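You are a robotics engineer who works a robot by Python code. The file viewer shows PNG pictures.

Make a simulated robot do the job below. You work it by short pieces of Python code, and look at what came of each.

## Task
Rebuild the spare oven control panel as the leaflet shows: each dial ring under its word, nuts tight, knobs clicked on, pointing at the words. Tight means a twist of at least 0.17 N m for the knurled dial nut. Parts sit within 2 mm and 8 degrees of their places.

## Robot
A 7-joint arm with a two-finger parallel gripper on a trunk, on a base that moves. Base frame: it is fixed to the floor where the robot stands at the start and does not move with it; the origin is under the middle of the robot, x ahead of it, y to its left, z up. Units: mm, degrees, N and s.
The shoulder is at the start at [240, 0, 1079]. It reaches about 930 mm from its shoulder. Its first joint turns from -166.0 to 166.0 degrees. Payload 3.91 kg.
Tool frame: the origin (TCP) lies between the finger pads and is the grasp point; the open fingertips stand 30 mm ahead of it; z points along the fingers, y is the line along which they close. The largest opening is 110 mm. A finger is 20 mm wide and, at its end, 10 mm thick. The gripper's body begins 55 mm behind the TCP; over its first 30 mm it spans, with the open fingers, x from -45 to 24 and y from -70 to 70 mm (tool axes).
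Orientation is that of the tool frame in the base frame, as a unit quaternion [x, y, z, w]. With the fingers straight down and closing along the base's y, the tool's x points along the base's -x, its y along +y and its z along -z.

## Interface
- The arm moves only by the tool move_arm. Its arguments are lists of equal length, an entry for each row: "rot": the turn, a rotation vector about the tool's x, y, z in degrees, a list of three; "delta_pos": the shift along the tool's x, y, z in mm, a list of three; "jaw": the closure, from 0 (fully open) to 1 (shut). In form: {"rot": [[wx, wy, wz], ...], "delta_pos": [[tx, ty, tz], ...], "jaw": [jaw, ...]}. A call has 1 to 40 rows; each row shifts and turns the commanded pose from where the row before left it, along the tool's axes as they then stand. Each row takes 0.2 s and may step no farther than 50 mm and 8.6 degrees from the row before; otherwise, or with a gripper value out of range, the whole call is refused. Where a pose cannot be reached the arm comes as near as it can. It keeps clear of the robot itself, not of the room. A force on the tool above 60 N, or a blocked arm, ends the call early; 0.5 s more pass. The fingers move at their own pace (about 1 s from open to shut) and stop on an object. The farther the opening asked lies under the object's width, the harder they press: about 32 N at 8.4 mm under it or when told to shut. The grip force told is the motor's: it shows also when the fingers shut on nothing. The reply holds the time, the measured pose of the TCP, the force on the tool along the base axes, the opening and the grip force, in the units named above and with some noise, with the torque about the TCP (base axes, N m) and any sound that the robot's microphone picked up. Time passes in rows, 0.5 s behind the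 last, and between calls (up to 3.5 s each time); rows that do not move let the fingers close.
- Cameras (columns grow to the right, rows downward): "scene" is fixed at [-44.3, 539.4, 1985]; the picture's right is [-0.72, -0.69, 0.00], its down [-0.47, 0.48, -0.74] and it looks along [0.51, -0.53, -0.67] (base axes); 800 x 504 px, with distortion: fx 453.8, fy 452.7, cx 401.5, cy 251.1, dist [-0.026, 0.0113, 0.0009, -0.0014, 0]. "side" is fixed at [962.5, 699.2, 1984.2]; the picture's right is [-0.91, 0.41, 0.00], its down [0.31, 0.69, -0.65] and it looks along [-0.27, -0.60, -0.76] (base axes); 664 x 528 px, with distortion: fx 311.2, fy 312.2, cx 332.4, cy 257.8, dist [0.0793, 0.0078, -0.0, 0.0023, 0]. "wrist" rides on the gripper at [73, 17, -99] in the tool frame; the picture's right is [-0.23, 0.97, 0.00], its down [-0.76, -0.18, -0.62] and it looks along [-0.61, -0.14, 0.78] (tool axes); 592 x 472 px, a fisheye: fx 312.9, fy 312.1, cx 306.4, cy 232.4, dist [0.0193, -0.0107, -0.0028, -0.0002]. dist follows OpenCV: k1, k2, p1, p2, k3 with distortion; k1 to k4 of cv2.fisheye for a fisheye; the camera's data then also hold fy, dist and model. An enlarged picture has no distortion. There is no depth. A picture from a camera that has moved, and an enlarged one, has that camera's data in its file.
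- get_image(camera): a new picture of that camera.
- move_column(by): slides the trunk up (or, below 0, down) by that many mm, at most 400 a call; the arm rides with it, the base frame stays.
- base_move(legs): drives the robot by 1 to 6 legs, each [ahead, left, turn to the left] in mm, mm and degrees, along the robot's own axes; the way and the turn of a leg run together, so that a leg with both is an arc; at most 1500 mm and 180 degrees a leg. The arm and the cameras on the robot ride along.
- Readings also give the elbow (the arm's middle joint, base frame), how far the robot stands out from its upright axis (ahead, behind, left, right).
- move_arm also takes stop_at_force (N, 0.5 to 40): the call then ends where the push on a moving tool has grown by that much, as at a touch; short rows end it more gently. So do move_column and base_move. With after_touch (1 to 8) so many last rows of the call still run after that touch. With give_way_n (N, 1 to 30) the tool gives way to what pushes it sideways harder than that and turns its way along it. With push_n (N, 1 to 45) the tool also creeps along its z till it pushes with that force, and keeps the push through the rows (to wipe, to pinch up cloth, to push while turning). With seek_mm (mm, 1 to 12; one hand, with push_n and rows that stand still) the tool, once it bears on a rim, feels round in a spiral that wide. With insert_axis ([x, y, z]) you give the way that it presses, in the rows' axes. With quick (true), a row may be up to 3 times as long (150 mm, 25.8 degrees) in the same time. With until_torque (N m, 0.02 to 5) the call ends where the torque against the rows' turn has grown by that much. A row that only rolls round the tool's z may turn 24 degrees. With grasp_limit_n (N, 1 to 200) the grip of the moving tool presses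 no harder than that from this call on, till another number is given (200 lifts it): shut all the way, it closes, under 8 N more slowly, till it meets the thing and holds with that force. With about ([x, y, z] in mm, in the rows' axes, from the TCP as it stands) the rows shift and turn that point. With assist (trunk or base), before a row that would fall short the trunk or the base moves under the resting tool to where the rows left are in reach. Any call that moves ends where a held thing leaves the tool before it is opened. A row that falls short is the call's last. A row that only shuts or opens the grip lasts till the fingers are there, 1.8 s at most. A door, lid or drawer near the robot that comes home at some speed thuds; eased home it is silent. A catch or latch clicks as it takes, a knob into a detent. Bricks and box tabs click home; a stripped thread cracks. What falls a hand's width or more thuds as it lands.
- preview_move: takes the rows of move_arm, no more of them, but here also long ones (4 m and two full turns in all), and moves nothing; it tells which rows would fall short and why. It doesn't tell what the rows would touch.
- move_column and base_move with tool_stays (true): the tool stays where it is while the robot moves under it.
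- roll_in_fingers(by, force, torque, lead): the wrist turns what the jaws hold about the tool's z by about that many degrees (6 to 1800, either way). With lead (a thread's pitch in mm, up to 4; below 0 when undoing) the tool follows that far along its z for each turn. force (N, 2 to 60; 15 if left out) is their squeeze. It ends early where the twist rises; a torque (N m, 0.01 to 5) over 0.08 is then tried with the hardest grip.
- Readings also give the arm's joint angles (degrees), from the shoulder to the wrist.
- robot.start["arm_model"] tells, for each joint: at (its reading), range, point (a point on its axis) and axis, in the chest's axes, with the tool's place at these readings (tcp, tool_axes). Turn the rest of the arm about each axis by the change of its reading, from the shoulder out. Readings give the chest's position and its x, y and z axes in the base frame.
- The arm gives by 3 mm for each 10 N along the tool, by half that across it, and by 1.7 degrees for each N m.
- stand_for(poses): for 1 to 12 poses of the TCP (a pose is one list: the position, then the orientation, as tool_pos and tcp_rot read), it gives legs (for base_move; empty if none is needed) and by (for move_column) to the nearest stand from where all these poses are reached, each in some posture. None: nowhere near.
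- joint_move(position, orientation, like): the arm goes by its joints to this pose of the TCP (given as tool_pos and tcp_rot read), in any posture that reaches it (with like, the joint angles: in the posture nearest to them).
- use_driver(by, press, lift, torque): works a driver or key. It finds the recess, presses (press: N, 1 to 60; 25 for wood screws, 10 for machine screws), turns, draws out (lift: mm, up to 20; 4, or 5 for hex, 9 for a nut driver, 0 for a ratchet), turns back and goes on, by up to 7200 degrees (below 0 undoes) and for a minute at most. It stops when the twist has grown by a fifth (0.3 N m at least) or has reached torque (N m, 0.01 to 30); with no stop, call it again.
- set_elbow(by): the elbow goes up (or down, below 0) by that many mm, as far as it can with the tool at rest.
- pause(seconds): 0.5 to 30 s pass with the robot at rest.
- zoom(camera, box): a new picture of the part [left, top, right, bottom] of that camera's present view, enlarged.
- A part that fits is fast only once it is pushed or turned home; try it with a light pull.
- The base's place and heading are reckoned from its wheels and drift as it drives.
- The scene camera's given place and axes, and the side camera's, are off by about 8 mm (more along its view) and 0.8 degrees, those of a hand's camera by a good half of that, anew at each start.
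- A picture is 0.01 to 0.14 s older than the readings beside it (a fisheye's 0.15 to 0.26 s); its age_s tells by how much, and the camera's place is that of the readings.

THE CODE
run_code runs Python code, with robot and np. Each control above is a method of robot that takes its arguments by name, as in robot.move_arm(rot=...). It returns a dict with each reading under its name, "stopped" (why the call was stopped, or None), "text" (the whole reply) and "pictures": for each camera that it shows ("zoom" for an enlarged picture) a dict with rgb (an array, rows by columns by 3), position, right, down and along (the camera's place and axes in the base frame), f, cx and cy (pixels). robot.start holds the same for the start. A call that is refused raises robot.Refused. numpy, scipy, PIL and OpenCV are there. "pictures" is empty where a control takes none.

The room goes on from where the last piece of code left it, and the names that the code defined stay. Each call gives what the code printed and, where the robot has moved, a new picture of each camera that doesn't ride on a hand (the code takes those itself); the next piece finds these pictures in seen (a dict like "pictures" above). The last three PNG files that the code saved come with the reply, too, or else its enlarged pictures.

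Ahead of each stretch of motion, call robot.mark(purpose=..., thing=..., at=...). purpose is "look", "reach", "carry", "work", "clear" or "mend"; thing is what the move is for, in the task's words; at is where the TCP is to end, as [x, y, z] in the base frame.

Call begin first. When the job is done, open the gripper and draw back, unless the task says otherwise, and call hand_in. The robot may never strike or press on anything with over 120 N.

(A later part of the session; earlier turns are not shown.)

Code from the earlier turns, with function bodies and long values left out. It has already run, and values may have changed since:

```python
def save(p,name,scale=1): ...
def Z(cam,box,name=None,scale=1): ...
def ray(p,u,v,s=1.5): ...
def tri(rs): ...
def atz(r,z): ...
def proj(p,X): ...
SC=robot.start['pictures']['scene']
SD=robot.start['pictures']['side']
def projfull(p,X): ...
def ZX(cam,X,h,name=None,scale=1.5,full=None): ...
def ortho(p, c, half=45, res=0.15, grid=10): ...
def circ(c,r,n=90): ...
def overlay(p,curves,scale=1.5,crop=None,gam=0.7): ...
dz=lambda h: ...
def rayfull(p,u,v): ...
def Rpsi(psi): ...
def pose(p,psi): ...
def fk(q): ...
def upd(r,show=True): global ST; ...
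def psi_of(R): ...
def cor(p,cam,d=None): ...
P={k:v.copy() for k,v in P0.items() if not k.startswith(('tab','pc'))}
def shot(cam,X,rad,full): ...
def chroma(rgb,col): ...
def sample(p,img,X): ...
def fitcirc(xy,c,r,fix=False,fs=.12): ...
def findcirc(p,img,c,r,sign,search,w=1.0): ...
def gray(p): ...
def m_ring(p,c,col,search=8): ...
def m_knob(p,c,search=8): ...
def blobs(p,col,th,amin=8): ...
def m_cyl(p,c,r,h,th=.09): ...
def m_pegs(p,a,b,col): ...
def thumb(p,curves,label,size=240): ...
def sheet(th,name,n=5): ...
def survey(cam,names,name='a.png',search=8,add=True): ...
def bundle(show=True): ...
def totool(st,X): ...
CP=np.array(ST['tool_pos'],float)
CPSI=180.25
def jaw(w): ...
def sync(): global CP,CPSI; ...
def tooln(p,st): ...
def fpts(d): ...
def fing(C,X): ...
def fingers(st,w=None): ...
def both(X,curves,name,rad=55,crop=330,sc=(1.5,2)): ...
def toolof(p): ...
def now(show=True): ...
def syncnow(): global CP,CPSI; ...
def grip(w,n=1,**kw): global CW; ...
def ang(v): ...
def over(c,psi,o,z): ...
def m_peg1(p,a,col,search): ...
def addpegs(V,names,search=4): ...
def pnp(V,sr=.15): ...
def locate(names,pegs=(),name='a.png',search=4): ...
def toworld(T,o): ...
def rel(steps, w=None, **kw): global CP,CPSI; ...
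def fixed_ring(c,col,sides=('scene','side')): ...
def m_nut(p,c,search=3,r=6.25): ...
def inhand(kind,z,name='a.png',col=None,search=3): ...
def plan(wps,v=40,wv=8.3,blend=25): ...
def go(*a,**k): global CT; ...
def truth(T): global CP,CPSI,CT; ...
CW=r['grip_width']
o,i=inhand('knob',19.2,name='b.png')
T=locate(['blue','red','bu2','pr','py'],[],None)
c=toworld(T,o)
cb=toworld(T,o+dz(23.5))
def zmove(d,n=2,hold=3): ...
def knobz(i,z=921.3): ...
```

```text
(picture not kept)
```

```python
T=locate(['red','bu2','pr','py'],[],None);truth(T);CP[2]+=1
P['knob1']=np.r_[P['bu1'][:2],920.9]
robot.mark(purpose='clear',thing='knob',at=[CP[0],CP[1],972])
grip(40)
k=P['red']
robot.mark(purpose='reach',thing='red dial ring',at=[k[0],k[1],890.7])
go([(CP+dz(14),CPSI,46),(np.r_[CP[:2],980],CPSI+12,60),(np.r_[k[:2],955],120,72),(np.r_[k[:2],908],134,72)],v=25,blend=22)
T=locate(['red','knobA','knobC','nutD','yellow','knobD','py'],[],'a.png')
save(robot.get_image(camera='wrist')['pictures']['wrist'],'b.png',1.5)
def fixed_knob(c):
    rs=[]
    for cam in('scene','side'):
        p=shot(cam,c,25,cor({'scene':SC,'side':SD}[cam],cam));x,i,_=m_knob(p,c,2);print(cam,x,{a:float(b) for a,b in i.items()});d=x-p['position'];rs.append((p['position'],d/np.linalg.norm(d)))
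    x,e=tri(rs);print('fixed cameras',x,e);return x
fixed_knob(P['knob1'])
a,b=both(P['knob1']-dz(15),[circ(P['knob1'],11.8,20)],'c.png',rad=35)
```

```text
red [818.09 334.57 863.61] [-2.63 -0.33  0.  ] {'r': 26.87, 'q': 0.98, 'ang': 134.2}
bu2 [699.27 234.55 901.34] [-3.1   0.08  0.  ] {'r': 4.98, 'q': 0.94}
pr [-2.82 -0.15  0.  ] [-2.78 -0.15  0.  ]
py [-2.67 -0.13  0.  ] [-2.63 -0.11  0.01]
pnp [ 0.06 -0.03  0.06  2.78  0.18 -0.28] sd [0.28 0.16 0.45] {'red': 0.01, 'bu2': 0.21, 'pr1': 0.01, 'pr2': 0.01, 'py1': 0.02, 'py2': 0.03}
true tool [720.06 154.33 940.31] psi 12.57 tilt [0.25 0.02] minus reading [ 2.56 -0.47  0.71]
clock: 119.1
tool_pos: [718.4, 154.2, 941.7]
tcp_rot: [0.994, 0.108, 0.003, 0.001]
force: [-0.7, -0.7, 0.1]
mean force: [-0.32, 0.44, -1.83]
ft_torque: [-0.01, 0.01, 0.0]
grip_width: 39.6
grip_force: 0.1
joint angles: [62.6, 106.1, -86.0, 127.9, -75.1, 83.2, 52.7]
elbow: [535.2, -157.0, 1180.5]
joints allow a turn about the tool's z of: [120.0, -220.0]
robot x, y, heading: [105.7, 134.1, 0.3]
chest position: [244.4, 133.0, 1075.9]
psi 12.4 zaxis [ 0.35 -0.08]
clock: 122.9
tool_pos: [818.5, 336.1, 909.6]
tcp_rot: [0.391, 0.92, 0.002, 0.002]
force: [0.6, 0.2, 0.5]
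ft_torque: [0.0, 0.0, 0.0]
grip_width: 71.0
grip_force: 0.0
joint angles: [27.4, 95.6, -89.1, 100.1, -84.6, 89.7, -61.0]
elbow: [679.0, 1.0, 1112.9]
joints allow a turn about the tool's z of: [240.0, -110.0]
robot x, y, heading: [105.7, 134.1, 0.3]
chest position: [244.4, 133.0, 1075.9]
psi 133.95 zaxis [0.3  0.12]
rows 17 err [-2.21  1.2   1.6 ] stopped None
red [818.7  338.07 863.61] [-2.02  3.17  0.  ] {'r': 26.3, 'q': 0.99, 'ang': 134.8}
knobA [927.08 221.69 874.5 ] [0.16 0.15 0.  ] {'r': 11.86, 'q': 0.48, 'ang': 76.0}
knobC [900.72 324.41 874.54] [-3.95  4.98  0.  ] {'r': 11.52, 'q': 0.55, 'ang': 266.0}
nutD [895.02 402.12 858.11] [-4.77  2.95  0.  ] {'r': 12.13, 'q': 0.97}
yellow [868.22 480.83 855.76] [-5.52  0.7   0.  ] {'r': 26.28, 'q': 1.0, 'ang': 119.8}
knobD failed TypeError("'NoneType' object is not subscriptable")
py [0.77 1.88 0.  ] [0.79 1.51 0.01]
pnp [-0.   -0.08 -0.97  1.   -1.54  3.37] sd [0.14 0.13 0.14] {'red': 0.1, 'nutD': 0.03, 'yellow': 0.03, 'py1': 0.04, 'py2': 0.03}
true tool [820.87 334.68 913.96] psi 133.00 tilt [0.33 0.14] minus reading [ 2.37 -1.42  4.36]
scene [719.54 154.27 920.9 ] {'r': 11.78, 'q': 0.96, 'ang': 191.4}
side [719.49 154.25 920.9 ] {'r': 11.66, 'q': 0.72, 'ang': 191.5}
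fixed cameras [719.51 154.28 920.96] [0.0, 0.0]
at 123 s; pictures: scene, side, a.png, b.png, c.png
```

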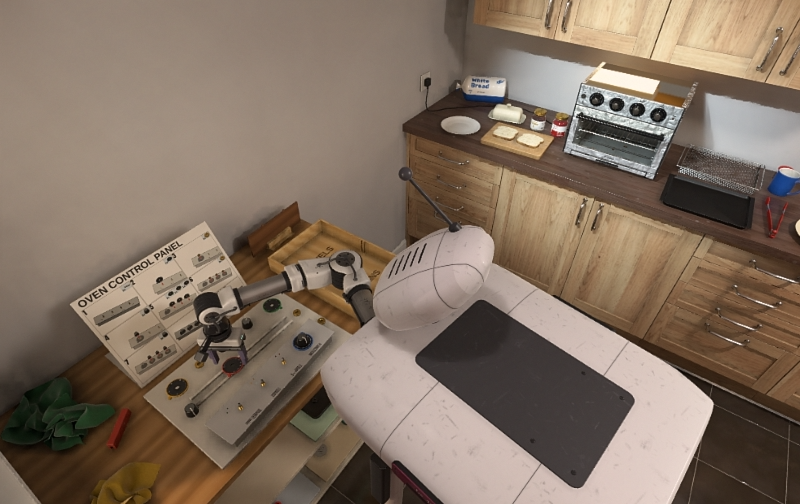

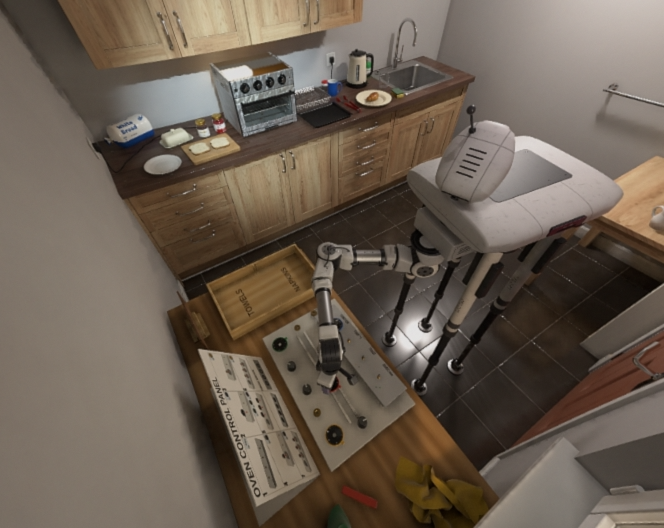

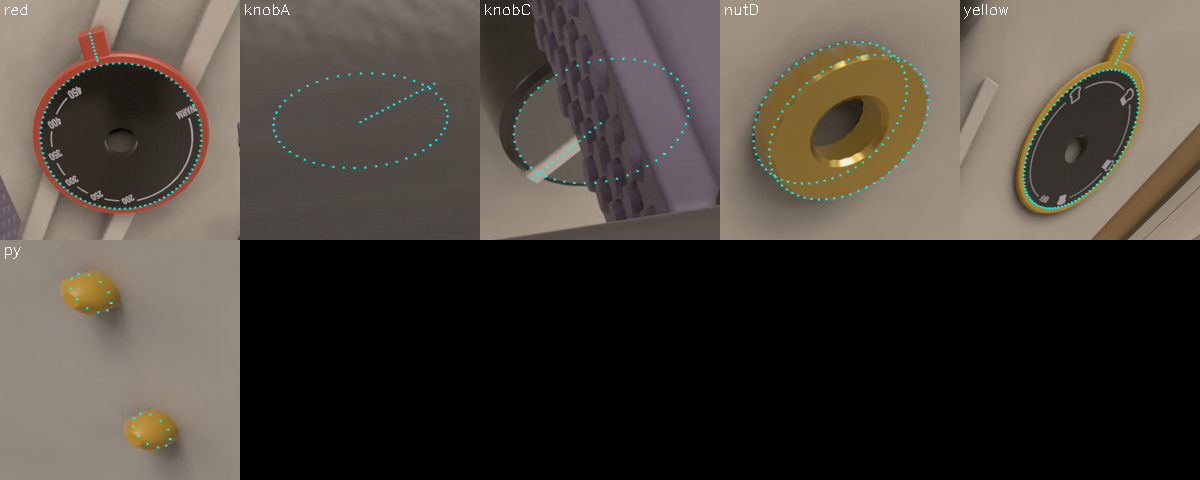

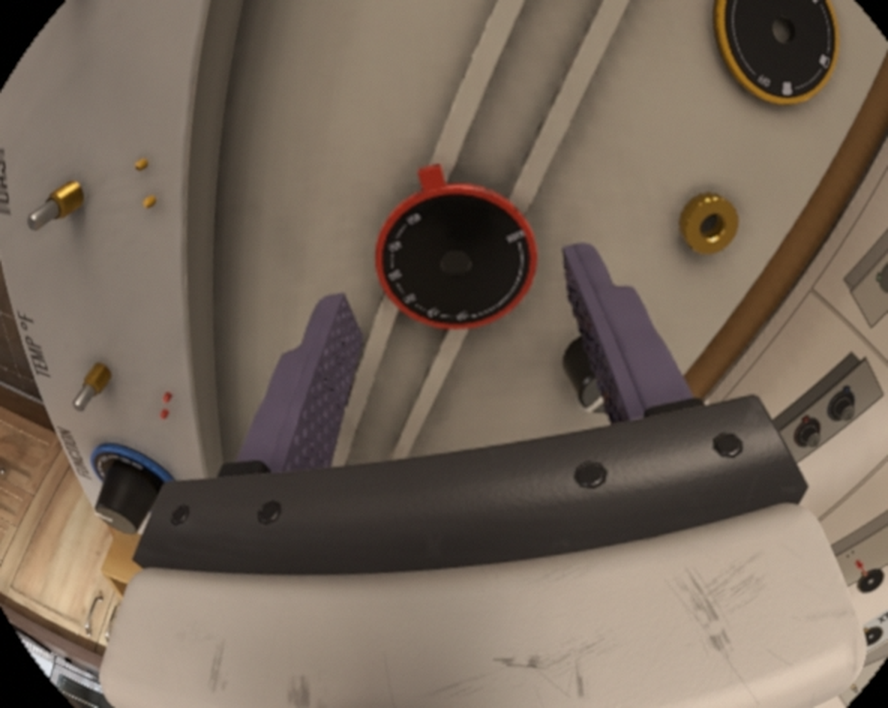

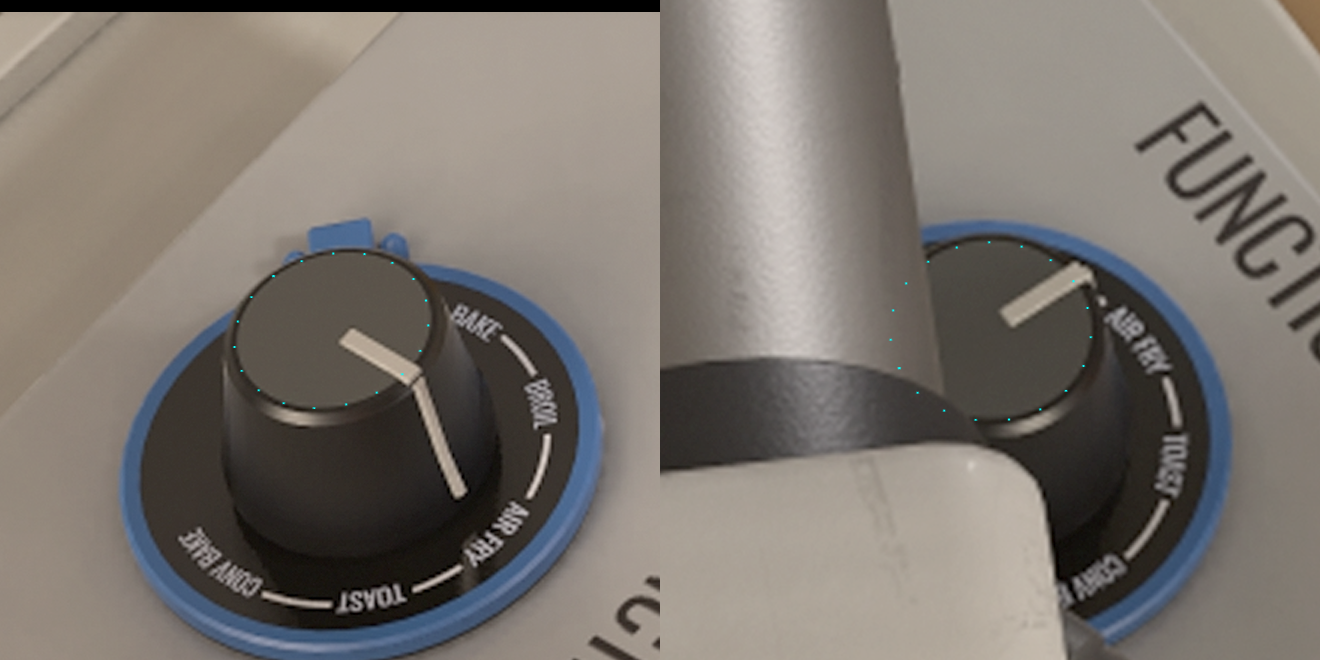

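```python
P['knob1']=np.array([719.51,154.28,920.96])
T=locate(['red','nutD','yellow','py','bu3','pr'],[],None)
a,b=both(T['tool_pos']-dz(30),fingers(T),'c.png')
```

```text
red [818.7  338.07 863.61] [-2.02  3.17  0.  ] {'r': 26.3, 'q': 0.99, 'ang': 134.8}
nutD [895.02 402.12 858.11] [-4.77  2.95  0.  ] {'r': 12.12, 'q': 0.97}
yellow [868.22 480.83 855.76] [-5.52  0.7   0.  ] {'r': 26.28, 'q': 1.0, 'ang': 119.8}
py [0.77 1.88 0.  ] [0.79 1.51 0.01]
bu3 [686.56 315.86 901.32] [1.65 1.39 0.  ] {'r': 4.84, 'q': 0.85}
pr [1.64 4.61 0.  ] [1.45 4.3  0.  ]
pnp [ 0.03 -0.12 -0.93  1.01 -1.6   3.27] sd [0.13 0.1  0.09] {'red': 0.11, 'nutD': 0.06, 'yellow': 0.03, 'py1': 0.1, 'py2': 0.15, 'bu3': 0.31, 'pr1': 0.12, 'pr2': 0.1}
true tool [820.88 334.62 913.85] psi 133.04 tilt [0.37 0.17] minus reading [ 2.38 -1.48  4.25]
at 123 s; pictures: c.png
```

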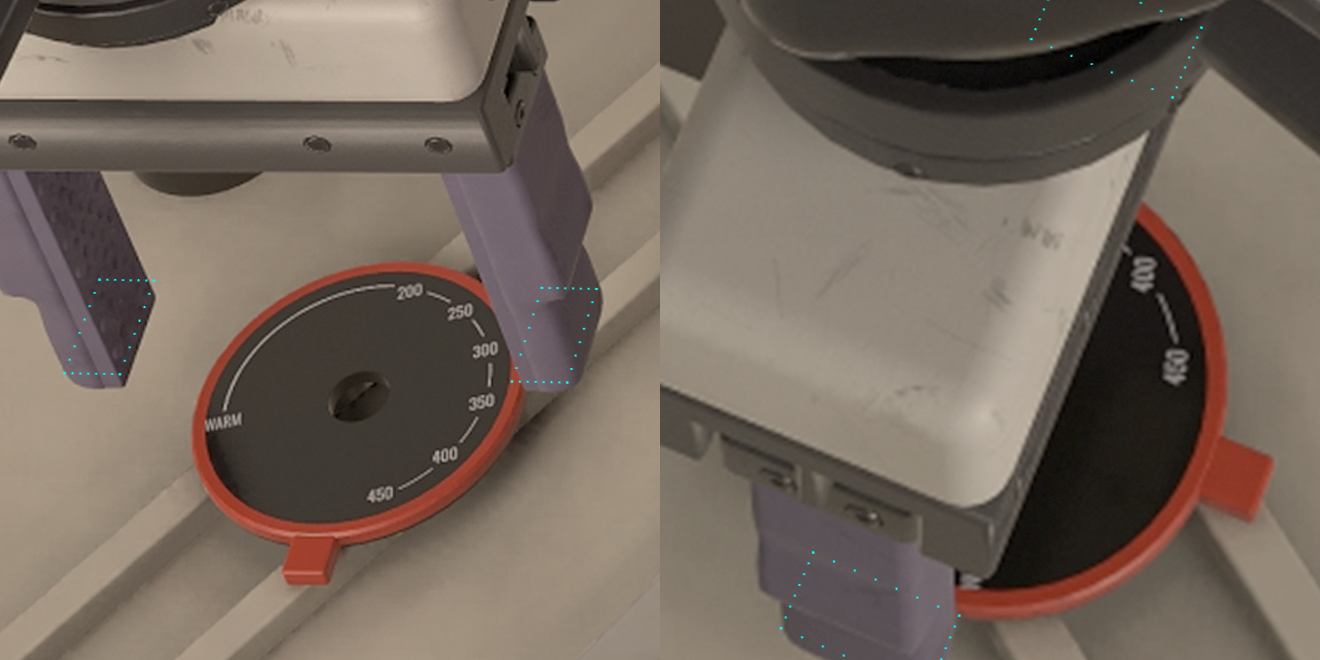

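```python
upd(robot.pause(seconds=0.5))
T=locate(['red','nutD','yellow','py','pr'],[],None);truth(T)
r=go([(np.r_[k[:2],902],134,71),(np.r_[k[:2],890.6],134,71)],v=5,blend=3,stop_at_force=5,hold=2)
T=locate(['red','nutD','yellow','py','pr'],[],None)
print('ring in tool',totool(T,k))
a,b=both(T['tool_pos']-dz(30),fingers(T),'c.png')
```

```text
clock: 123.4
tool_pos: [818.3, 336.0, 909.9]
tcp_rot: [0.391, 0.92, 0.003, 0.001]
force: [-0.3, 1.1, -0.4]
mean force: [-0.16, -0.14, 0.27]
ft_torque: [0.01, 0.0, 0.02]
grip_width: 71.0
grip_force: 0.0
joint angles: [27.4, 95.6, -89.1, 100.1, -84.5, 89.7, -60.9]
elbow: [679.0, 1.0, 1112.9]
robot x, y, heading: [105.7, 134.1, 0.3]
chest position: [244.3, 133.0, 1075.8]
psi 133.95 zaxis [0.24 0.27]
red [820.19 336.   863.61] [-0.52  1.1   0.  ] {'r': 27.01, 'q': 0.98, 'ang': 133.6}
nutD [899.58 400.42 858.11] [-0.21  1.25  0.  ] {'r': 12.49, 'q': 0.97}
yellow [873.41 481.66 855.76] [-0.33  1.53  0.  ] {'r': 26.99, 'q': 1.0, 'ang': 119.0}
py [-0.93  0.8   0.  ] [-0.91  0.87  0.01]
pr [-1.09  0.26  0.  ] [-1.06  0.32  0.  ]
pnp [ 0.01 -0.04  0.02  0.65 -1.28 -0.61] sd [0.12 0.1  0.09] {'red': 0.1, 'nutD': 0.03, 'yellow': 0.03, 'py1': 0.11, 'py2': 0.14, 'pr1': 0.13, 'pr2': 0.11}
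true tool [820.3  334.92 910.34] psi 133.89 tilt [0.28 0.18] minus reading [ 2.   -1.08  0.44]
clock: 125.2
tool_pos: [819.3, 334.0, 890.0]
tcp_rot: [0.391, 0.92, 0.003, 0.001]
force: [-0.4, 0.0, -0.7]
mean force: [0.13, -0.21, 0.43]
ft_torque: [0.01, -0.04, 0.01]
grip_width: 71.0
grip_force: 0.0
joint angles: [27.5, 94.2, -90.9, 100.3, -86.2, 88.2, -60.9]
elbow: [682.0, 0.5, 1102.0]
joints allow a turn about the tool's z of: [230.0, -110.0]
robot x, y, heading: [105.7, 134.1, 0.3]
chest position: [244.4, 133.0, 1075.8]
psi 133.95 zaxis [0.24 0.27]
rows 8 err [-1.41 -0.9  -0.6 ] stopped None
red [818.51 334.67 863.61] [-2.21 -0.24  0.  ] {'r': 27.1, 'q': 0.98, 'ang': 133.9}
nutD [898.07 399.43 858.11] [-1.72  0.26  0.  ] {'r': 12.54, 'q': 0.96}
yellow [871.7  480.92 855.76] [-2.04  0.79  0.  ] {'r': 27.11, 'q': 1.0, 'ang': 119.1}
py [-3.11 -0.9   0.  ] [-3.14 -0.77  0.01]
pr [-3.03 -1.98  0.  ] [-3.02 -1.86  0.  ]
pnp [ 0.02 -0.07 -0.05  2.47 -0.19 -1.04] sd [0.09 0.09 0.09] {'red': 0.11, 'nutD': 0.03, 'yellow': 0.03, 'py1': 0.11, 'py2': 0.15, 'pr1': 0.12, 'pr2': 0.1}
true tool [821.25 334.24 890.9 ] psi 133.85 tilt [0.3 0.2] minus reading [1.95 0.24 0.9 ]
ring in tool [ 0.88 -0.09 27.28]
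at 125 s; pictures: scene, side, c.png
```

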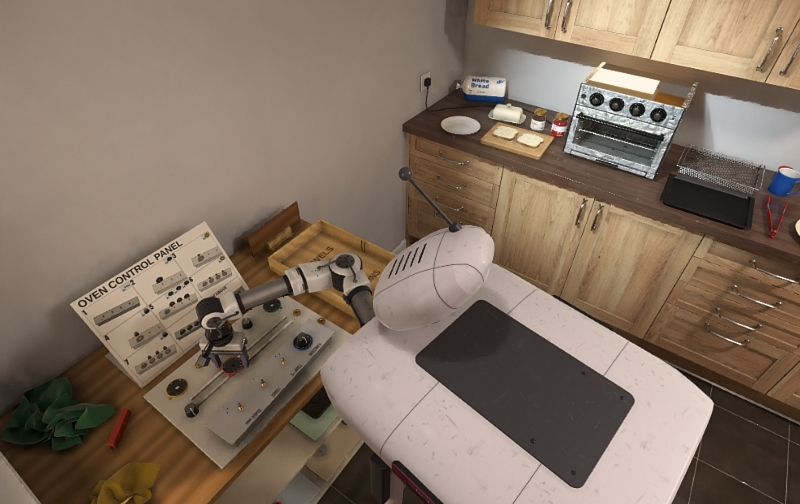

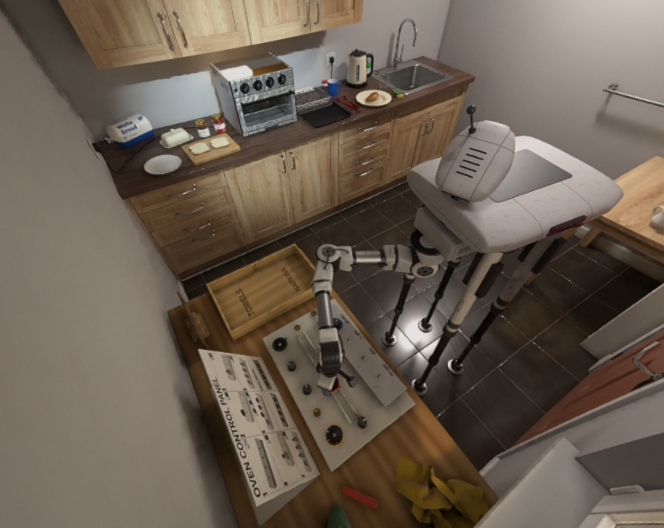

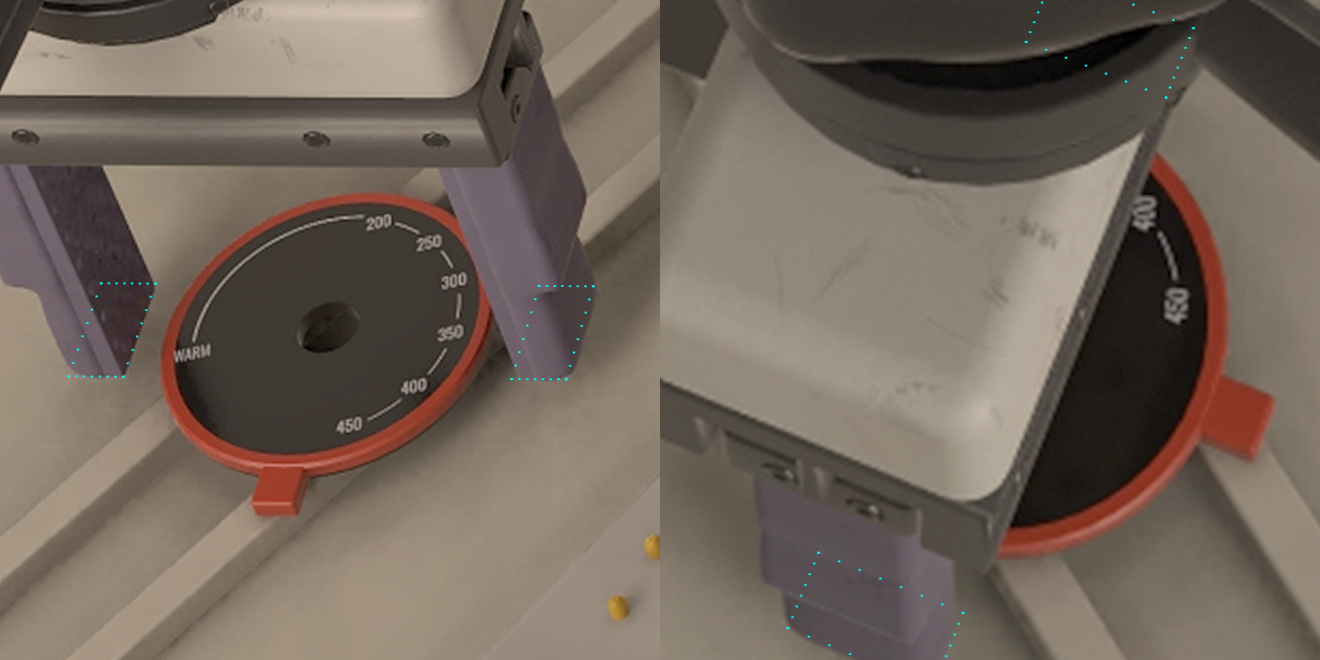

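```python
r=grip(49,3)
o,i=inhand('ring',27.3,col='r',name=None)
assert 55<r['grip_width']<59 and abs(i['r']-27)<.3
truth(T)
psi=-2.7-i['rel']
tg=over(P['bu2'],psi,o,950)
robot.mark(purpose='carry',thing='red dial ring',at=[tg[0],tg[1],922.5])
go([(CP+dz(12),CPSI,49),(np.r_[CP[:2],965],CPSI-25,49),(tg+dz(14),psi+10,49),(tg,psi,49)],v=25,hold=2)
o,i=inhand('ring',27.3,col='r',name='b.png')
T=locate(['knob1','pr','py','pg','bu3','knobC','nutD','yellow','knobD','nutC'],[],'a.png')
c=toworld(T,o);print('ring',c,c-P['bu2'],'tab',T['psi']+i['rel'])
print(fixed_ring(c,'r')-P['bu2'])
a,b=both(c-dz(10),[circ(c,27)],'c.png')
```

```text
clock: 126.6
tool_pos: [819.2, 334.0, 889.9]
tcp_rot: [0.391, 0.92, 0.003, 0.001]
force: [-0.5, 0.8, -0.5]
mean force: [0.03, -0.12, 0.19]
ft_torque: [-0.01, 0.0, 0.0]
grip_width: 56.2
grip_force: 25.8
joint angles: [27.5, 94.2, -90.9, 100.3, -86.2, 88.2, -60.9]
elbow: [682.0, 0.5, 1102.0]
joints allow a turn about the tool's z of: [230.0, -110.0]
robot x, y, heading: [105.7, 134.1, 0.3]
chest position: [244.4, 133.0, 1075.8]
psi 133.95 zaxis [0.24 0.27]
in hand [ 0.54 -0.28 27.3 ] {'r': 27.01, 'q': 0.98, 'ang': 133.9, 'rel': -0.0}
clock: 130.9
tool_pos: [700.7, 234.9, 947.5]
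tcp_rot: [1.0, -0.025, 0.001, 0.002]
force: [-0.7, -0.5, 1.2]
mean force: [-0.6, -0.24, -0.36]
ft_torque: [-0.02, 0.03, -0.02]
grip_width: 56.2
grip_force: 25.5
joint angles: [50.6, 109.4, -86.2, 128.1, -72.4, 81.2, 79.8]
elbow: [587.5, -104.9, 1200.4]
joints allow a turn about the tool's z of: [90.0, -250.0]
robot x, y, heading: [105.7, 134.1, 0.3]
chest position: [244.3, 133.0, 1075.6]
psi -2.86 zaxis [ 0.11 -0.23]
rows 21 err [-1.12  0.68 -2.5 ] stopped None
in hand [ 0.57 -0.31 27.3 ] {'r': 27.02, 'q': 0.99, 'ang': 357.1, 'rel': -0.19}
knob1 [716.99 155.07 920.96] [-2.52  0.79  0.  ] {'r': 11.85, 'q': 0.98, 'ang': 191.7}
pr [-2.18  0.62  0.  ] [-2.07  0.62  0.  ]
py [-1.45  0.79  0.  ] [-1.36  0.86  0.01]
pg [-0.7   0.92  0.  ] [-0.69  1.03  0.04]
bu3 [683.09 315.79 901.32] [-1.82  1.32  0.  ] {'r': 4.98, 'q': 0.93}
knobC failed TypeError("'NoneType' object is not subscriptable")
nutD failed TypeError("'NoneType' object is not subscriptable")
yellow failed TypeError("'NoneType' object is not subscriptable")
knobD [776.62 484.39 874.45] [-0.29 -1.48  0.  ] {'r': 11.7, 'q': 0.5, 'ang': 188.0}
nutC [767.39  49.74 858.03] [-3.16 -0.25  0.  ] {'r': 11.63, 'q': 0.47}
pnp [ 0.01 -0.06  0.4   2.01 -0.88 -0.03] sd [0.15 0.1  0.18] {'knob1': 0.08, 'pr1': 0.07, 'pr2': 0.05, 'py1': 0.02, 'py2': 0.03, 'pg1': 0.06, 'pg2': 0.02, 'bu3': 0.3}
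true tool [703.32 234.63 948.25] psi -2.31 tilt [ 0.1  -0.12] minus reading [ 2.62 -0.27  0.75]
ring [703.95 234.86 920.95] [ 1.58  0.39 19.61] tab -2.4972720768766976
scene [704.33 234.35 920.95] {'r': 27.01, 'q': 0.76, 'ang': 357.5}
side [703.56 234.13 920.95] {'r': 27.1, 'q': 0.5, 'ang': 357.8}
fixed cameras [703.76 234.54 921.78] [0.0, 0.0]
[ 1.4   0.07 20.44]
at 131 s; pictures: scene, side, b.png, a.png, c.png
```

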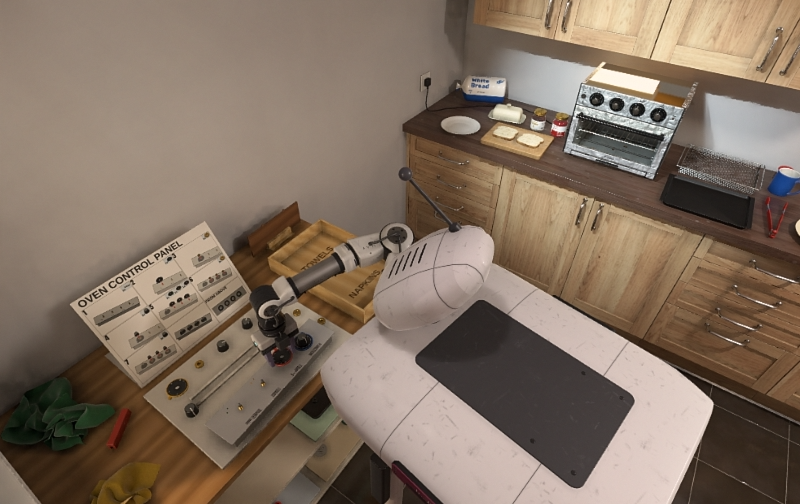

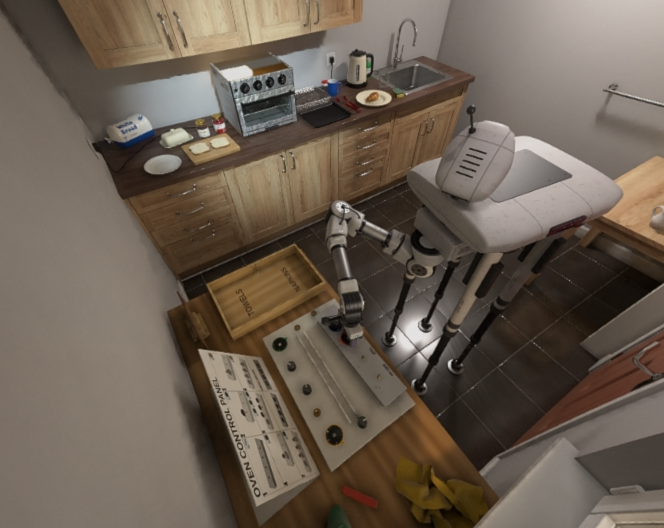

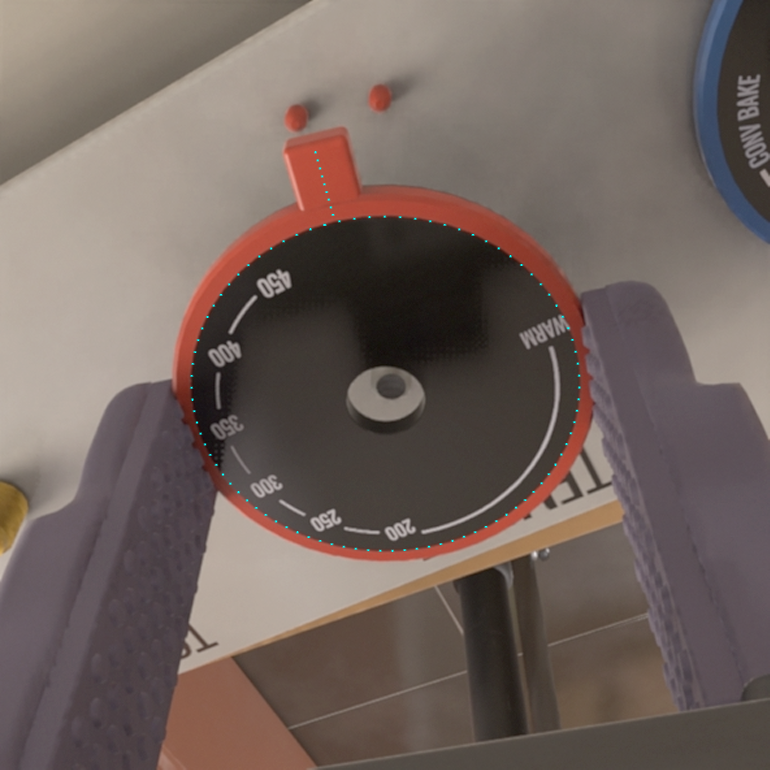

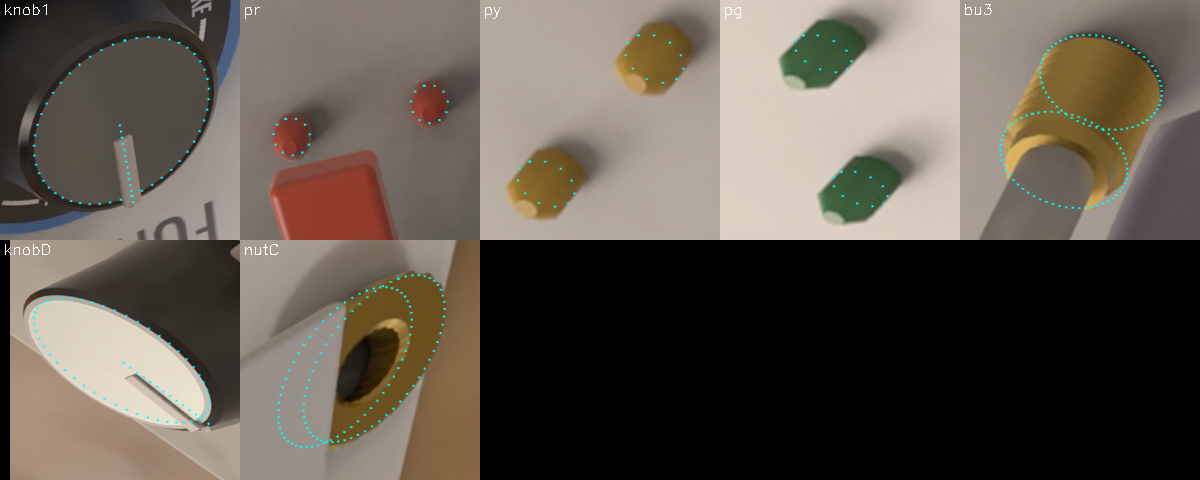

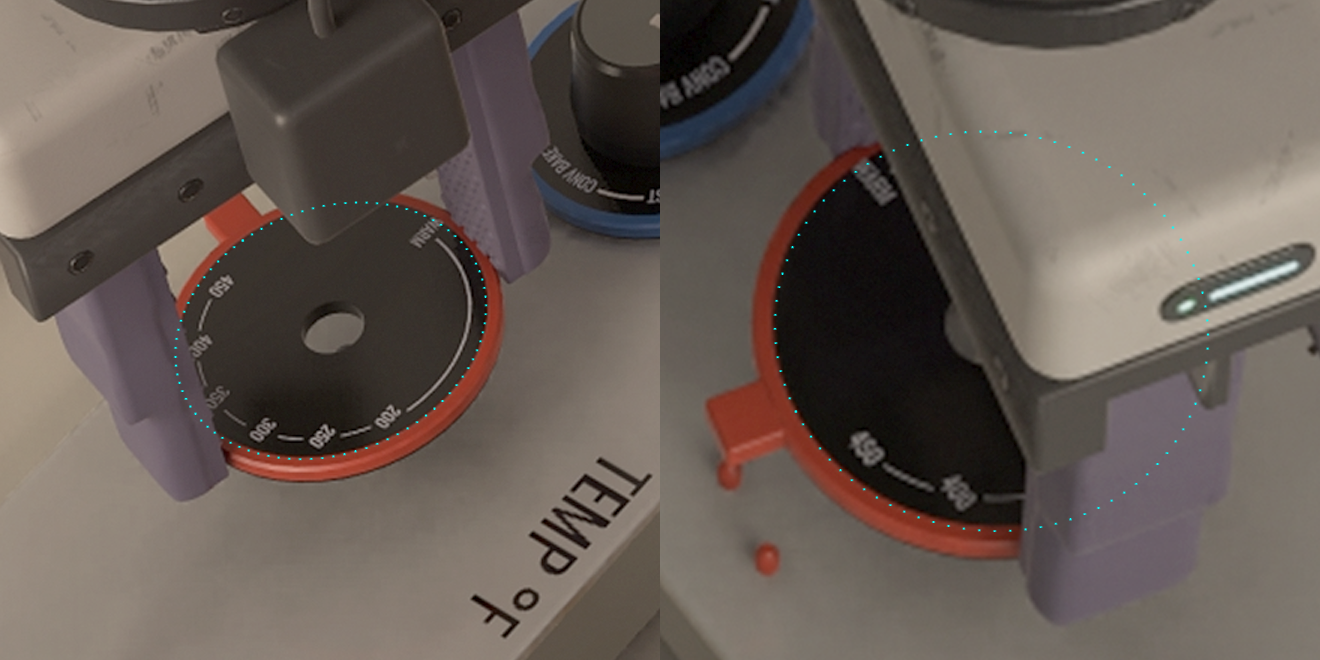

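```python
rel([([-1.5,-.1,-3],0),([-1.5,-.1,-28],0)],v=2.5,blend=1,stop_at_force=6,hold=2)
T=locate(['knob1','py','pg'],[],None)
c=toworld(T,o);print('ring',c,c-P['bu2'],'tab',T['psi']+i['rel'])
print(fixed_ring(c,'r')-P['bu2'])
inhand('ring',27.3,col='r',name='b.png');
```

```text
clock: 134.1
tool_pos: [698.7, 234.4, 922.5]
tcp_rot: [1.0, -0.023, 0.0, 0.002]
force: [0.7, 0.0, 5.0]
mean force: [0.66, 0.14, 4.54]
ft_torque: [-0.07, 0.04, 0.01]
grip_width: 56.2
grip_force: 25.9
joint angles: [49.9, 108.0, -89.9, 129.1, -75.8, 79.1, 80.8]
elbow: [595.7, -104.5, 1189.5]
joints allow a turn about the tool's z of: [90.0, -250.0]
robot x, y, heading: [105.7, 134.1, 0.3]
chest position: [244.2, 132.9, 1075.7]
psi -2.64 zaxis [-0.01 -0.23]
rows 15 err [-0.5 -0.4  3. ] stopped None
knob1 [718.84 154.49 920.96] [-0.67  0.21  0.  ] {'r': 11.78, 'q': 0.99, 'ang': 192.7}
py [-0.67 -0.5   0.  ] [-0.62 -0.52  0.01]
pg [-0.4  -0.97  0.  ] [-0.35 -0.99  0.04]
pnp [ 0.02 -0.01  0.03  0.9   0.03  0.48] sd [0.12 0.13 0.17] {'knob1': 0.02, 'py1': 0.05, 'py2': 0.03, 'pg1': 0.04, 'pg2': 0.02}
true tool [701.69 233.73 922.54] psi -2.61 tilt [ 0.11 -0.23] minus reading [ 2.99 -0.67  0.04]
ring [702.33 233.9  895.24] [-0.04 -0.57 -6.1 ] tab -2.795014134888959
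scene [702.66 233.74 895.24] {'r': 27.01, 'q': 0.8, 'ang': 359.4}
side [702.24 233.54 895.24] {'r': 27.07, 'q': 0.54, 'ang': 358.1}
fixed cameras [702.35 233.82 895.73] [0.1, 0.1]
[-0.02 -0.65 -5.61]
in hand [ 0.59 -0.32 27.3 ] {'r': 27.01, 'q': 0.99, 'ang': 356.8, 'rel': -0.56}
at 134 s; pictures: scene, side, b.png
```

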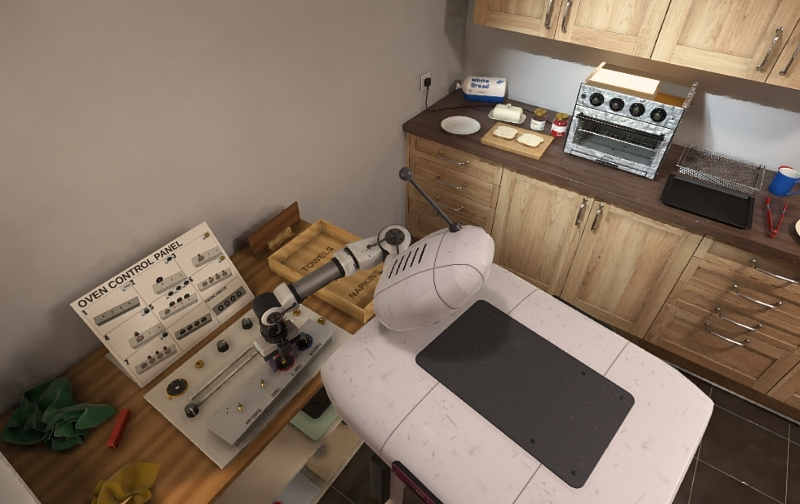

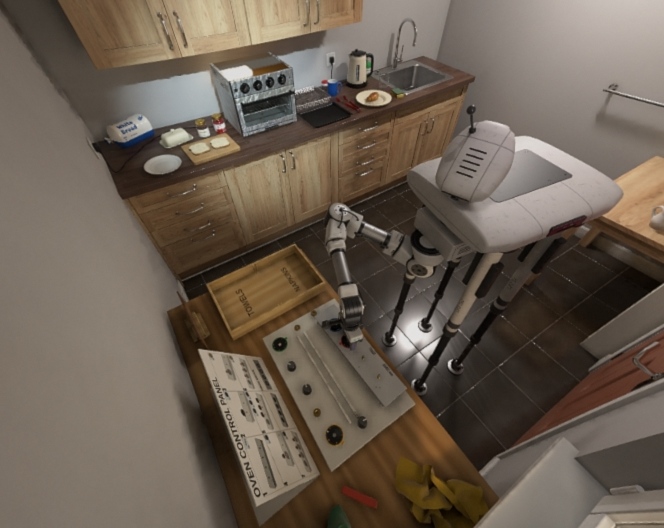

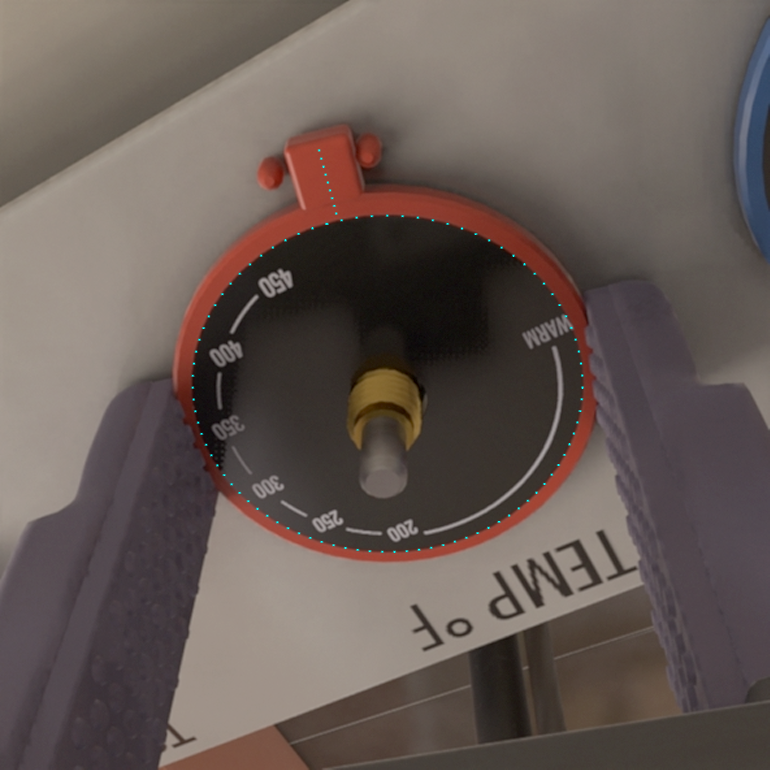

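```python
truth(T);CP[2]-=1.5
robot.mark(purpose='clear',thing='red dial ring',at=[CP[0],CP[1],965])
go([(CP+dz(1.5),CPSI,66)],hold=2)
k=P['yellow']
robot.mark(purpose='reach',thing='yellow dial ring',at=[k[0],k[1],882.7])
go([(CP+dz(14),CPSI,66),(np.r_[CP[:2],975],CPSI+6,68),(np.r_[k[:2],950],112,72),(np.r_[k[:2],900],118.8,72)],v=32,blend=25,hold=2)
P['red']=fixed_ring(np.r_[P['bu2'][:2]+[0,-.6],895.4],'r');print(P['red']-P['bu2'])
T=locate(['yellow','knobC','nutD','knobD','pg'],[],'a.png')
print('ring in tool',totool(T,k))
save(robot.get_image(camera='wrist')['pictures']['wrist'],'b.png',1.5)
```

```text
clock: 134.8
tool_pos: [698.7, 234.4, 922.6]
tcp_rot: [1.0, -0.023, 0.0, 0.002]
force: [0.3, 0.5, -0.3]
mean force: [0.0, -0.28, 0.33]
ft_torque: [0.02, 0.0, 0.01]
grip_width: 66.2
grip_force: 0.1
joint angles: [49.9, 108.0, -89.8, 129.2, -75.8, 79.1, 80.8]
elbow: [595.7, -104.5, 1189.5]
joints allow a turn about the tool's z of: [90.0, -250.0]
robot x, y, heading: [105.6, 134.1, 0.3]
chest position: [244.3, 133.0, 1075.5]
psi -2.64 zaxis [-0.01 -0.23]
rows 3 err [-2.99  0.67  0.06] stopped None
clock: 138.9
tool_pos: [872.7, 480.2, 900.2]
tcp_rot: [0.508, 0.861, -0.002, 0.0]
force: [0.0, -0.4, -0.1]
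mean force: [-0.33, -0.29, -0.09]
ft_torque: [-0.01, -0.03, -0.05]
grip_width: 72.3
grip_force: 0.0
joint angles: [1.4, 95.3, -92.9, 68.8, -84.0, 89.3, -51.4]
elbow: [702.3, 159.2, 1108.1]
joints allow a turn about the tool's z of: [220.0, -120.0]
robot x, y, heading: [105.7, 134.1, 0.3]
chest position: [244.4, 133.1, 1075.6]
psi 118.92 zaxis [-0.12 -0.2 ]
rows 20 err [-1.04  0.07  0.2 ] stopped None
scene [702.53 233.78 895.4 ] {'r': 27.0, 'q': 0.99, 'ang': 359.1}
side [702.54 233.63 895.4 ] {'r': 26.9, 'q': 0.99, 'ang': 358.5}
fixed cameras [702.54 233.71 895.42] [0.1, 0.1]
[ 0.17 -0.76 -5.92]
yellow [872.55 480.68 855.76] [-1.19  0.55  0.  ] {'r': 26.83, 'q': 1.0, 'ang': 118.8}
knobC [904.97 323.62 874.54] [0.3  4.19 0.  ] {'r': 11.92, 'q': 0.43, 'ang': 112.5}
nutD [898.81 399.95 858.11] [-0.98  0.78  0.  ] {'r': 12.4, 'q': 1.0}
knobD [776.23 486.16 874.45] [-0.68  0.29  0.  ] {'r': 11.72, 'q': 0.99, 'ang': 181.7}
pg failed TypeError("'NoneType' object is not subscriptable")
pnp [ 0.05  0.   -0.14  1.05 -0.23  0.59] sd [0.17 0.15 0.21] {'yellow': 0.08, 'nutD': 0.04, 'knobD': 0.03}
true tool [874.89 479.56 902.4 ] psi 118.73 tilt [ 0.03 -0.13] minus reading [ 2.19 -0.64  2.2 ]
ring in tool [ 1.16 -0.71 46.64]
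at 139 s; pictures: scene, side, a.png, b.png
```

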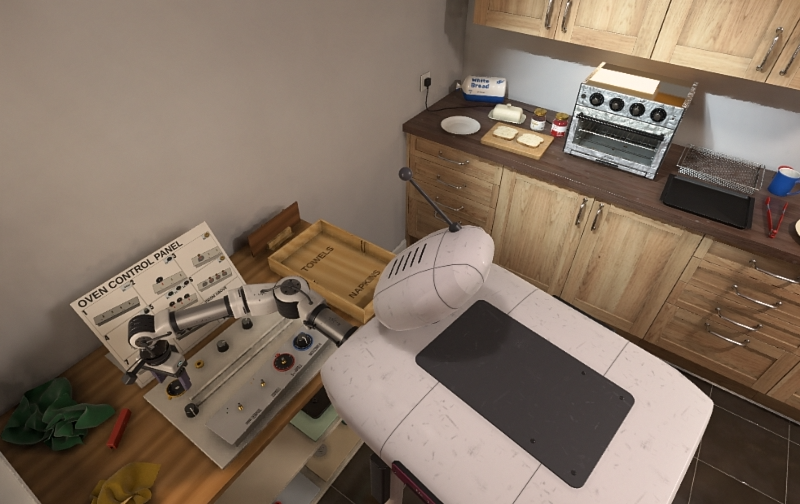

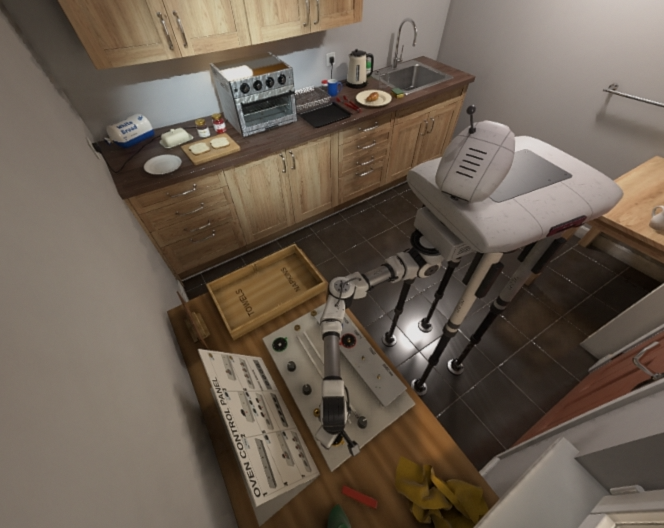

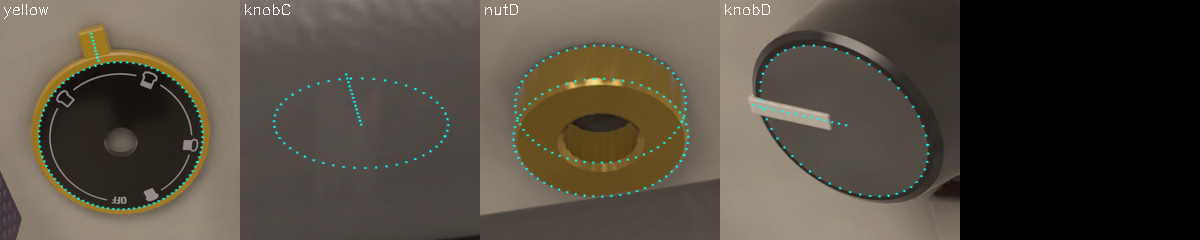

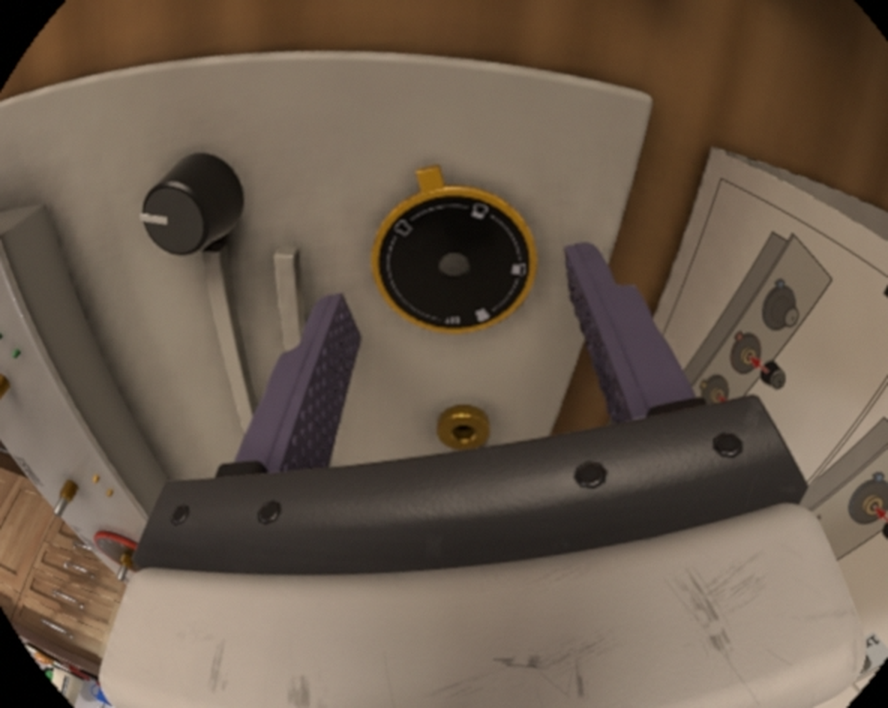

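```python
truth(T)
r=go([(np.r_[k[:2],894],118.8,72),(np.r_[k[:2],882.4],118.8,72)],v=4,blend=3,stop_at_force=5,hold=2)
T=locate(['yellow','nutD','knobD'],[],None)
q=totool(T,k);print('ring in tool',q)
if q[2]<27.8 and abs(q[0])<2.5 and abs(q[1])<2.5:
    r=grip(49,3)
    o,i=inhand('ring',q[2],col='y',name='b.png')
```

```text
clock: 140.9
tool_pos: [870.8, 482.3, 882.0]
tcp_rot: [0.508, 0.861, 0.0, 0.0]
force: [-0.7, 0.0, 2.2]
mean force: [-0.02, 0.41, 1.48]
ft_torque: [0.08, 0.0, 0.04]
grip_width: 72.3
grip_force: 0.0
joint angles: [1.4, 93.8, -93.9, 69.5, -85.1, 87.7, -50.6]
elbow: [703.0, 161.2, 1099.2]
joints allow a turn about the tool's z of: [220.0, -120.0]
robot x, y, heading: [105.7, 134.1, 0.3]
chest position: [244.2, 132.9, 1075.7]
psi 118.92 zaxis [0. 0.]
rows 9 err [-2.94  2.17 -0.4 ] stopped None
yellow [871.88 481.93 855.76] [-1.87  1.8   0.  ] {'r': 26.83, 'q': 1.0, 'ang': 118.8}
nutD failed ValueError('min() iterable argument is empty')
knobD [775.44 487.54 874.45] [-1.46  1.67  0.  ] {'r': 11.73, 'q': 0.98, 'ang': 181.8}
pnp [-0.01 -0.03 -0.04  1.75 -1.45  0.51] sd [0.13 0.19 0.25] {'yellow': 0.03, 'knobD': 0.02}
true tool [872.47 481.3  882.61] psi 118.81 tilt [ 0.01 -0.04] minus reading [ 1.67 -1.    0.61]
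ring in tool [-1.62  0.55 26.85]
clock: 142.1
tool_pos: [870.4, 482.3, 882.0]
tcp_rot: [0.508, 0.861, 0.0, 0.0]
force: [0.3, -0.6, 3.1]
mean force: [-0.18, 0.06, 2.47]
ft_torque: [-0.03, 0.08, 0.04]
grip_width: 56.3
grip_force: 25.4
joint angles: [1.4, 93.8, -93.9, 69.7, -85.0, 87.7, -50.6]
elbow: [703.0, 161.2, 1099.2]
joints allow a turn about the tool's z of: [220.0, -120.0]
robot x, y, heading: [105.7, 134.1, 0.3]
chest position: [244.2, 132.9, 1075.6]
psi 118.92 zaxis [0. 0.]
in hand [-2.08 -0.24 26.85] {'r': 26.96, 'q': 1.0, 'ang': 119.2, 'rel': 0.34}
at 142 s; pictures: scene, side, b.png
```

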